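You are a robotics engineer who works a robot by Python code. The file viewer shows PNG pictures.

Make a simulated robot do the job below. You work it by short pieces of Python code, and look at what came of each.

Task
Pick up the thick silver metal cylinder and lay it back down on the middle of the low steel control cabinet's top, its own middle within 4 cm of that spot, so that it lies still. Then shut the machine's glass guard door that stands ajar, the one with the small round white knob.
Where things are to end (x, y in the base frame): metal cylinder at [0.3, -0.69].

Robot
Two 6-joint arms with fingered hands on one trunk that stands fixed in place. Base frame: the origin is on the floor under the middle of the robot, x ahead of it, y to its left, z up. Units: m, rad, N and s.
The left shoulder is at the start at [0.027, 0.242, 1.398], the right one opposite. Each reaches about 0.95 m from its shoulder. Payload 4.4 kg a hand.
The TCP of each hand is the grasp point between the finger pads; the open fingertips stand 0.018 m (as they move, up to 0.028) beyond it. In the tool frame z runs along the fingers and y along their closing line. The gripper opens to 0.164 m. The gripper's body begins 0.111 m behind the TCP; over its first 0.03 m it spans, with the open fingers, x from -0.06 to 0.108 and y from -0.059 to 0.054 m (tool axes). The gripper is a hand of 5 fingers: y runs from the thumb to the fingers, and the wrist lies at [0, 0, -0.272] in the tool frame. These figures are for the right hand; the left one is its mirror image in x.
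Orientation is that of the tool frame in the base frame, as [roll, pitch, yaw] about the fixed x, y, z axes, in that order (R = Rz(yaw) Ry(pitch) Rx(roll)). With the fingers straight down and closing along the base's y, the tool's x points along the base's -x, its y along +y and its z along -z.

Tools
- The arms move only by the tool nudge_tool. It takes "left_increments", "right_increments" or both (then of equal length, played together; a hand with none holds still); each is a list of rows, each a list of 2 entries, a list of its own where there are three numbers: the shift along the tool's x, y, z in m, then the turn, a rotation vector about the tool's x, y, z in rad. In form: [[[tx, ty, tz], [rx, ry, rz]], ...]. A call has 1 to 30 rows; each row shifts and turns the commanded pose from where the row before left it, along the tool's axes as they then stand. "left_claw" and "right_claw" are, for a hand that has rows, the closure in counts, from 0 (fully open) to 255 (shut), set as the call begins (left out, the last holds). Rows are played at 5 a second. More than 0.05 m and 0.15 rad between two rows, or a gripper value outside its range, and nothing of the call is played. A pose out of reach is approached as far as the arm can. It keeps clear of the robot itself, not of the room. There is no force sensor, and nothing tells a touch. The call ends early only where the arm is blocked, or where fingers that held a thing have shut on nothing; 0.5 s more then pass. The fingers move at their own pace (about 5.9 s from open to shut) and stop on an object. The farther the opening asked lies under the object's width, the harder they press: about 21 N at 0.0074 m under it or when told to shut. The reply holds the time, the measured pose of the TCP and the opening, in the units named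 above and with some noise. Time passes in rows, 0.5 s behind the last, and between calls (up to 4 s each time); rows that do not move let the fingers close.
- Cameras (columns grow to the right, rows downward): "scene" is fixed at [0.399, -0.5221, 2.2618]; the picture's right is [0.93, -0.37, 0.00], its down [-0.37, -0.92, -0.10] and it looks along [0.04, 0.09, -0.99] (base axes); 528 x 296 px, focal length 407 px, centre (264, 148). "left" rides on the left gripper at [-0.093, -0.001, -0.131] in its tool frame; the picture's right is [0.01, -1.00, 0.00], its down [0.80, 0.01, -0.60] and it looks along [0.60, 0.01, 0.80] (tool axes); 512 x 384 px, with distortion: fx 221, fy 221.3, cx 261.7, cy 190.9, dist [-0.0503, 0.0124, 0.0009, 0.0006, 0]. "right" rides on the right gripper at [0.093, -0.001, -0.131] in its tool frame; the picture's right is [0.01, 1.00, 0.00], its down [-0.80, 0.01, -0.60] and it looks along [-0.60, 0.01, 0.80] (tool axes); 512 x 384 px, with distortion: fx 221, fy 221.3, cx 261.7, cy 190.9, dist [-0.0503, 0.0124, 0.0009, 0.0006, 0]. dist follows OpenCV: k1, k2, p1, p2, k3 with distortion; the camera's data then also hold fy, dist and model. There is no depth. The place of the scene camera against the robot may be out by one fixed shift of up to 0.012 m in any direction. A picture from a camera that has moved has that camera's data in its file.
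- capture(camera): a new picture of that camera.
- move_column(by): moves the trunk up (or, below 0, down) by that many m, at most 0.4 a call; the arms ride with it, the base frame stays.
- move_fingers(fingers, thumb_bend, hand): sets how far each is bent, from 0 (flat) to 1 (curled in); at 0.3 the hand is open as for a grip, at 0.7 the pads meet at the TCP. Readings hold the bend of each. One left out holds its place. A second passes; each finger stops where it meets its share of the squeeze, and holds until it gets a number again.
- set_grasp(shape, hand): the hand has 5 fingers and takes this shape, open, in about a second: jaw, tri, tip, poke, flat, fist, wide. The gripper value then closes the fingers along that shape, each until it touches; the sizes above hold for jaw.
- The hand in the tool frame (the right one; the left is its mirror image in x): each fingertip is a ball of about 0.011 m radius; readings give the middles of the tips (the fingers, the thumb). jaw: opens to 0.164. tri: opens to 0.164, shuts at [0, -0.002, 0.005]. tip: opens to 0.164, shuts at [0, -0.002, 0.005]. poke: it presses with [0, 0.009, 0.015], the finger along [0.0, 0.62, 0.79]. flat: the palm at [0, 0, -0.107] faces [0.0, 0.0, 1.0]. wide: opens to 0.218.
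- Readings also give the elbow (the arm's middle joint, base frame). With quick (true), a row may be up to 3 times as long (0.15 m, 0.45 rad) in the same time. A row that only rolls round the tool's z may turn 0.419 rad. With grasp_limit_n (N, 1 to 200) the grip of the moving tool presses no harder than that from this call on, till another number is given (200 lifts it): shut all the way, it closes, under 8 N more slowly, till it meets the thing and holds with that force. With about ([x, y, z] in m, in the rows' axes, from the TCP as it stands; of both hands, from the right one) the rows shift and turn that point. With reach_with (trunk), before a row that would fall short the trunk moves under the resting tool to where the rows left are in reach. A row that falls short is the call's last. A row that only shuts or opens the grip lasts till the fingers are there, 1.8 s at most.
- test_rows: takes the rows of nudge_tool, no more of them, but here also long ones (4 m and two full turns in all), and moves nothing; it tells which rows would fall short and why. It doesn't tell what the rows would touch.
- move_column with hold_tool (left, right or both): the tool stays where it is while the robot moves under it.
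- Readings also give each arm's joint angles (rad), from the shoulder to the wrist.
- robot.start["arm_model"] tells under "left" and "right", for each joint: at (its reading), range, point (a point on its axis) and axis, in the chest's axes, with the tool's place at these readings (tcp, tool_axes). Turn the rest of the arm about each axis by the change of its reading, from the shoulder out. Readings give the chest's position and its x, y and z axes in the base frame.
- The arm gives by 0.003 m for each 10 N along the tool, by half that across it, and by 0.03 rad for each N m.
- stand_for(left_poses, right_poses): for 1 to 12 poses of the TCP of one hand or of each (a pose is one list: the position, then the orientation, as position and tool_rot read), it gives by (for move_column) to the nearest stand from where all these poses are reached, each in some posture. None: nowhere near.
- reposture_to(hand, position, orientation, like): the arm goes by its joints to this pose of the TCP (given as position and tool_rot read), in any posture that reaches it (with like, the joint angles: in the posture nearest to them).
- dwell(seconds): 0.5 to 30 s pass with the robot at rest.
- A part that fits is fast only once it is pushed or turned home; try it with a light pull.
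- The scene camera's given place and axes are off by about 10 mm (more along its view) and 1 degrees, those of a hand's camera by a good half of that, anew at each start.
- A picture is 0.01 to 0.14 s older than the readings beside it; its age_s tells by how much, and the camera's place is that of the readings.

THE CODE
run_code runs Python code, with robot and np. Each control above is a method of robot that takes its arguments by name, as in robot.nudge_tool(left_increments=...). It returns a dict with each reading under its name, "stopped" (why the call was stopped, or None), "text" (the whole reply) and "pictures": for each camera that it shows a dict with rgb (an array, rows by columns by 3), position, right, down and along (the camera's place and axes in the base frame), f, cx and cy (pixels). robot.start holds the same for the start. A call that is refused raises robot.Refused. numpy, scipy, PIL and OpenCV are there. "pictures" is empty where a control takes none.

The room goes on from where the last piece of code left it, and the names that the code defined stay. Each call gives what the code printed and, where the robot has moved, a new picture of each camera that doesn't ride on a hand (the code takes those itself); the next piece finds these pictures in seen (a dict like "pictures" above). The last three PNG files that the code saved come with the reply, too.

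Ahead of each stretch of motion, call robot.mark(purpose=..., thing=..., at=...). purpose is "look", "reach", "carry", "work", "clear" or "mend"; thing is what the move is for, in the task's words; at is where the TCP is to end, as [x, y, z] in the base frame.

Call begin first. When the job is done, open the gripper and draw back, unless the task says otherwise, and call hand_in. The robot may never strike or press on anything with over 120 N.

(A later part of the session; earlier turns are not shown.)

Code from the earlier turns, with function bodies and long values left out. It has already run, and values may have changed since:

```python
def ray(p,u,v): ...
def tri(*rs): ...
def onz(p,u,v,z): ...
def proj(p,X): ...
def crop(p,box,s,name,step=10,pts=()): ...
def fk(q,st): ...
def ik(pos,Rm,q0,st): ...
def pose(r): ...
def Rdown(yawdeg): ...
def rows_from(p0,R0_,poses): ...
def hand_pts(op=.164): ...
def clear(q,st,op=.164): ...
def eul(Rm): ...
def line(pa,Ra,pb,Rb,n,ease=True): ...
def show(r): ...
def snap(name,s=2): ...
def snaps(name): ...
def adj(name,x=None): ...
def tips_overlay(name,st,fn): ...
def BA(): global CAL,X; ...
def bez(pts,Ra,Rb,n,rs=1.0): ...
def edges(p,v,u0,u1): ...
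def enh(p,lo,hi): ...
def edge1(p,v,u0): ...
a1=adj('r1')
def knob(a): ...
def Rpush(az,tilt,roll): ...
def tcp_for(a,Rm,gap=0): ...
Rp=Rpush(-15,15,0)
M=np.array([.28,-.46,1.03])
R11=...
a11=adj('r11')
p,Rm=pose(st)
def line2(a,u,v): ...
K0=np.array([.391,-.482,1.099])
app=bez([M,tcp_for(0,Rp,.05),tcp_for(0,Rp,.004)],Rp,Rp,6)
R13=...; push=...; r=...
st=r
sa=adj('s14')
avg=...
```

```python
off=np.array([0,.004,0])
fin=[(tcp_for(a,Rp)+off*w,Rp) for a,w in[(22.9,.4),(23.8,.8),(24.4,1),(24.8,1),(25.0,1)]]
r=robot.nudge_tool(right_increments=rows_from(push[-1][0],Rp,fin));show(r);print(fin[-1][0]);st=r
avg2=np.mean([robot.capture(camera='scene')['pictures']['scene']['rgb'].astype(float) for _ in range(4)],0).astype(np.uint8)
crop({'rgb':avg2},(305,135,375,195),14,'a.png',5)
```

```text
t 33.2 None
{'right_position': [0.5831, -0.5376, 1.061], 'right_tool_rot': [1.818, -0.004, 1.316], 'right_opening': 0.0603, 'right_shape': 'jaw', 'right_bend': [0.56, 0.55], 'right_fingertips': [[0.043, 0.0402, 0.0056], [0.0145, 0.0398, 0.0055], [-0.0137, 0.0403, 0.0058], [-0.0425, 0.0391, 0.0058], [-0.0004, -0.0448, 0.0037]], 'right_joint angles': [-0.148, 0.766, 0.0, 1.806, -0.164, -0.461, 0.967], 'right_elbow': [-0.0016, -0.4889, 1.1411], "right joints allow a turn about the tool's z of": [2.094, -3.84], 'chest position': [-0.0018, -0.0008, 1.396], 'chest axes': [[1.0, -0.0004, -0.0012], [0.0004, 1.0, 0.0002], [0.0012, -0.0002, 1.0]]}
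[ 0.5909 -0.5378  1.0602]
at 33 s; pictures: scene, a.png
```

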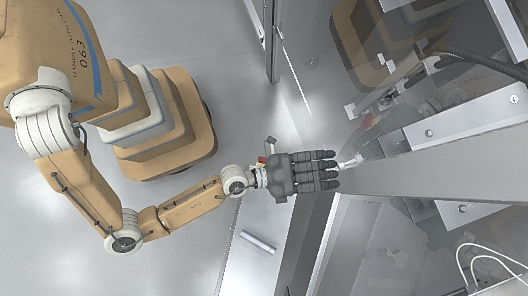

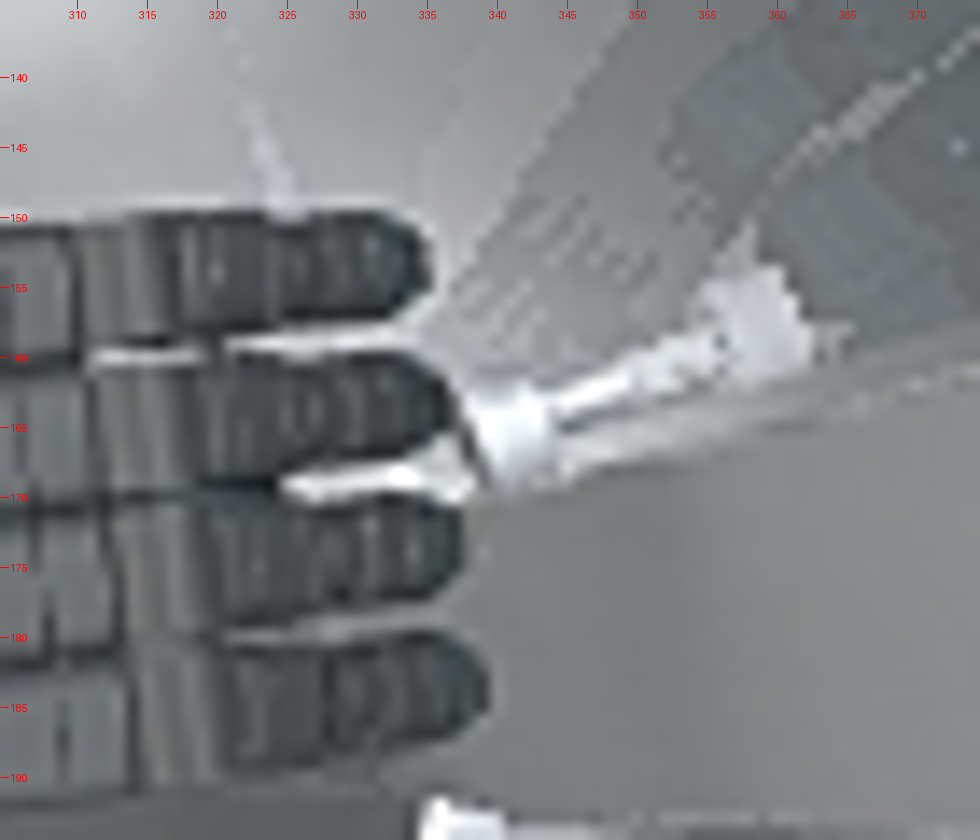

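```python
E=np.array([.42,-.49,1.06])
robot.mark(purpose='clear',thing='glass guard door with the small round white knob',at=E.tolist())
r=robot.nudge_tool(right_increments=rows_from(fin[-1][0],Rp,line(fin[-1][0],Rp,E,Rp,10)),right_claw=0);show(r);st=r
avg3=np.mean([robot.capture(camera='scene')['pictures']['scene']['rgb'].astype(float) for _ in range(4)],0).astype(np.uint8)
crop({'rgb':avg3},(305,135,375,195),14,'a.png',5)
crop({'rgb':avg3},(200,10,380,290),4,'b.png',10,[(240.8,232.3),(274,251.2)])
R15=snap('r15')
```

```text
t 35.7 None
{'right_position': [0.4181, -0.4911, 1.0612], 'right_tool_rot': [1.834, 0.001, 1.309], 'right_opening': 0.164, 'right_shape': 'jaw', 'right_bend': [0.3, 0.3], 'right_fingertips': [[0.0424, 0.0933, 0.0068], [0.0136, 0.0942, 0.0066], [-0.0145, 0.0933, 0.0064], [-0.0437, 0.0931, 0.0067], [0.0003, -0.0965, 0.0029]], 'right_joint angles': [-0.641, 0.846, 0.0, 2.218, -0.606, -0.548, 1.438], 'right_elbow': [-0.148, -0.4929, 1.2043], "right joints allow a turn about the tool's z of": [1.571, -4.363], 'chest position': [0.0019, -0.0003, 1.3956], 'chest axes': [[1.0, 0.0, -0.0036], [0.0, 1.0, 0.0001], [0.0036, -0.0001, 1.0]]}
at 36 s; pictures: scene, a.png, b.png, r15.png
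```

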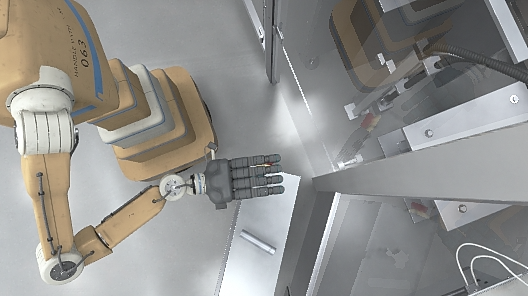

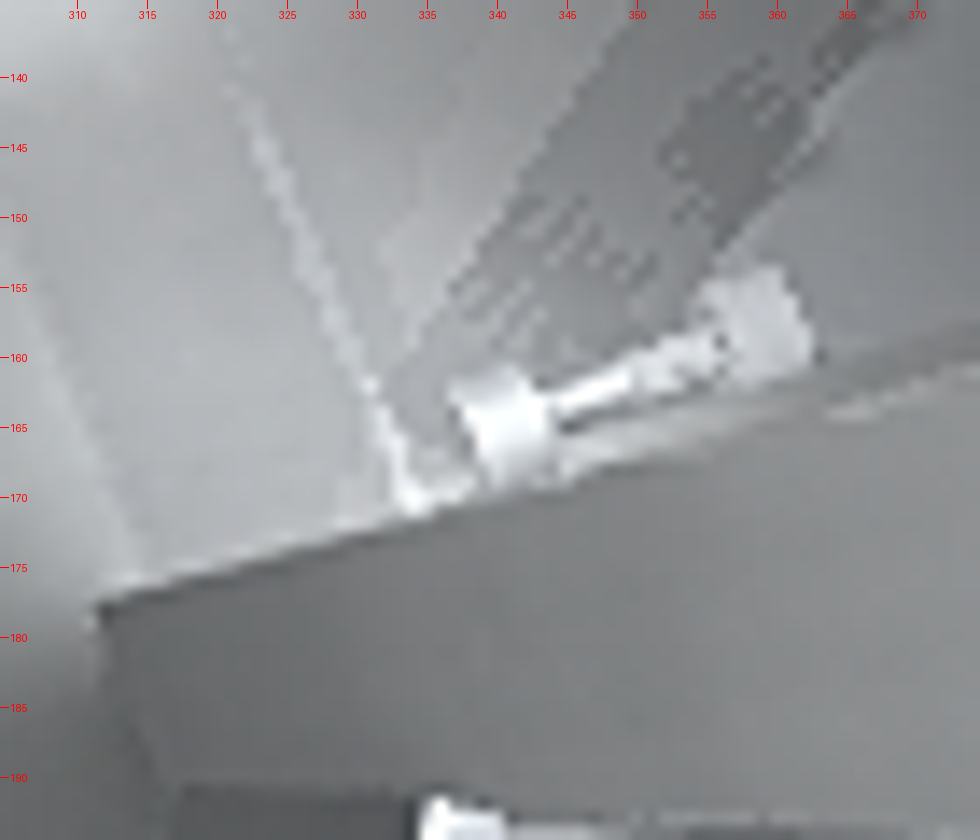

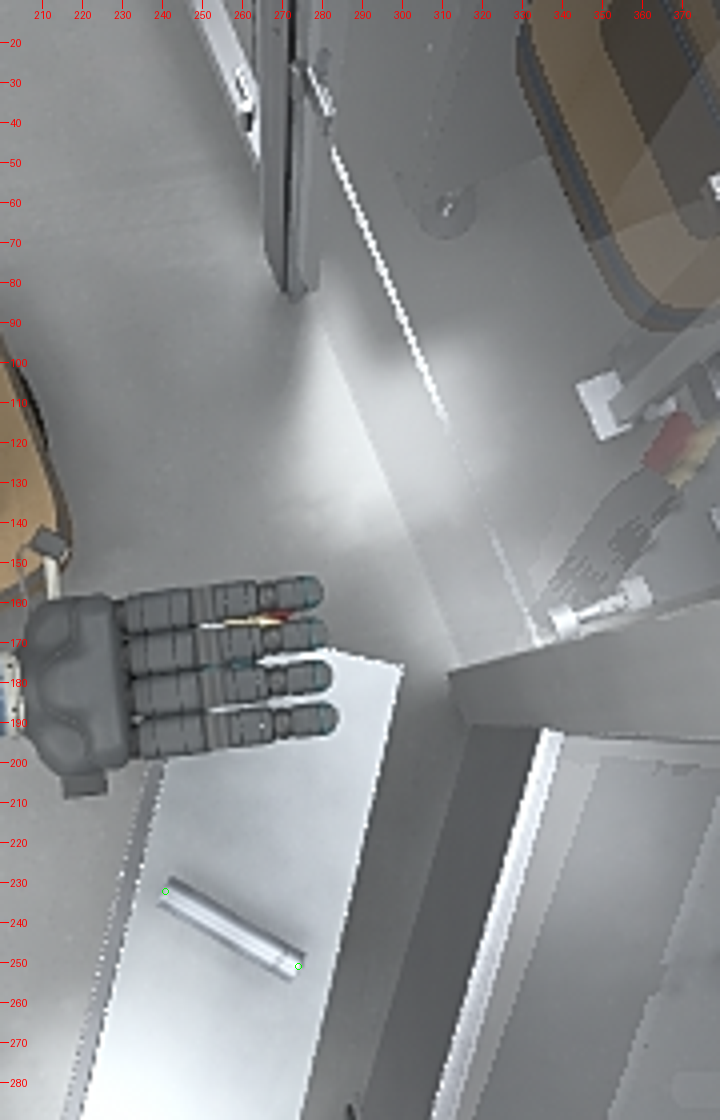

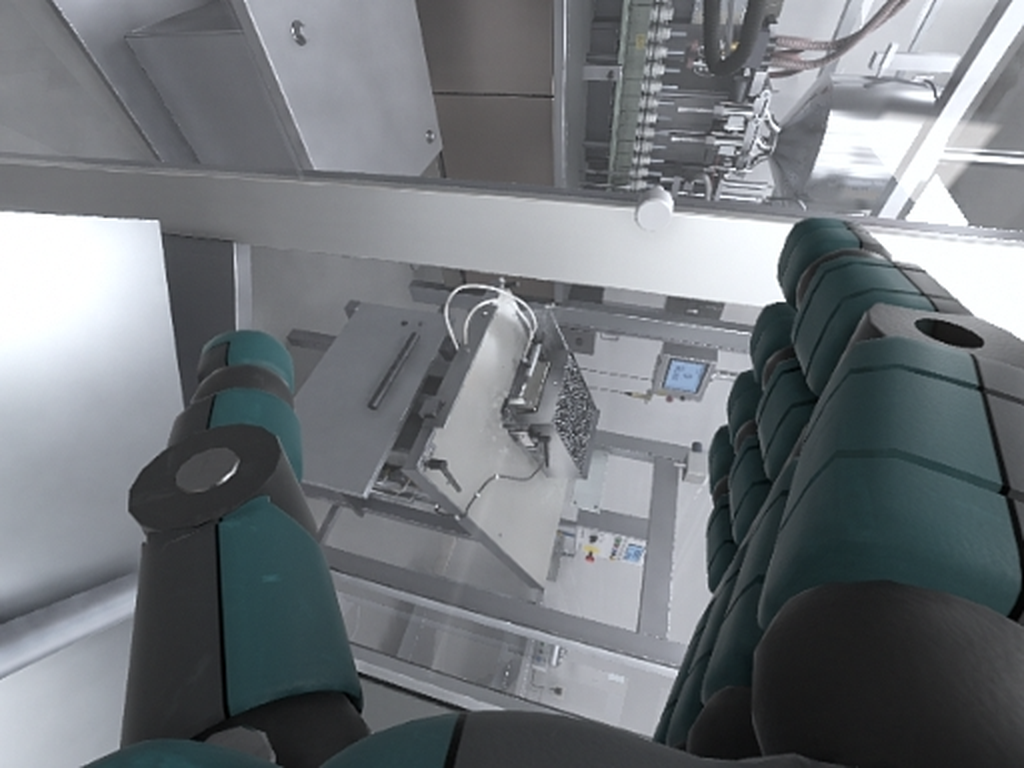

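Request:
hand_in()

```text
Handed in.
```

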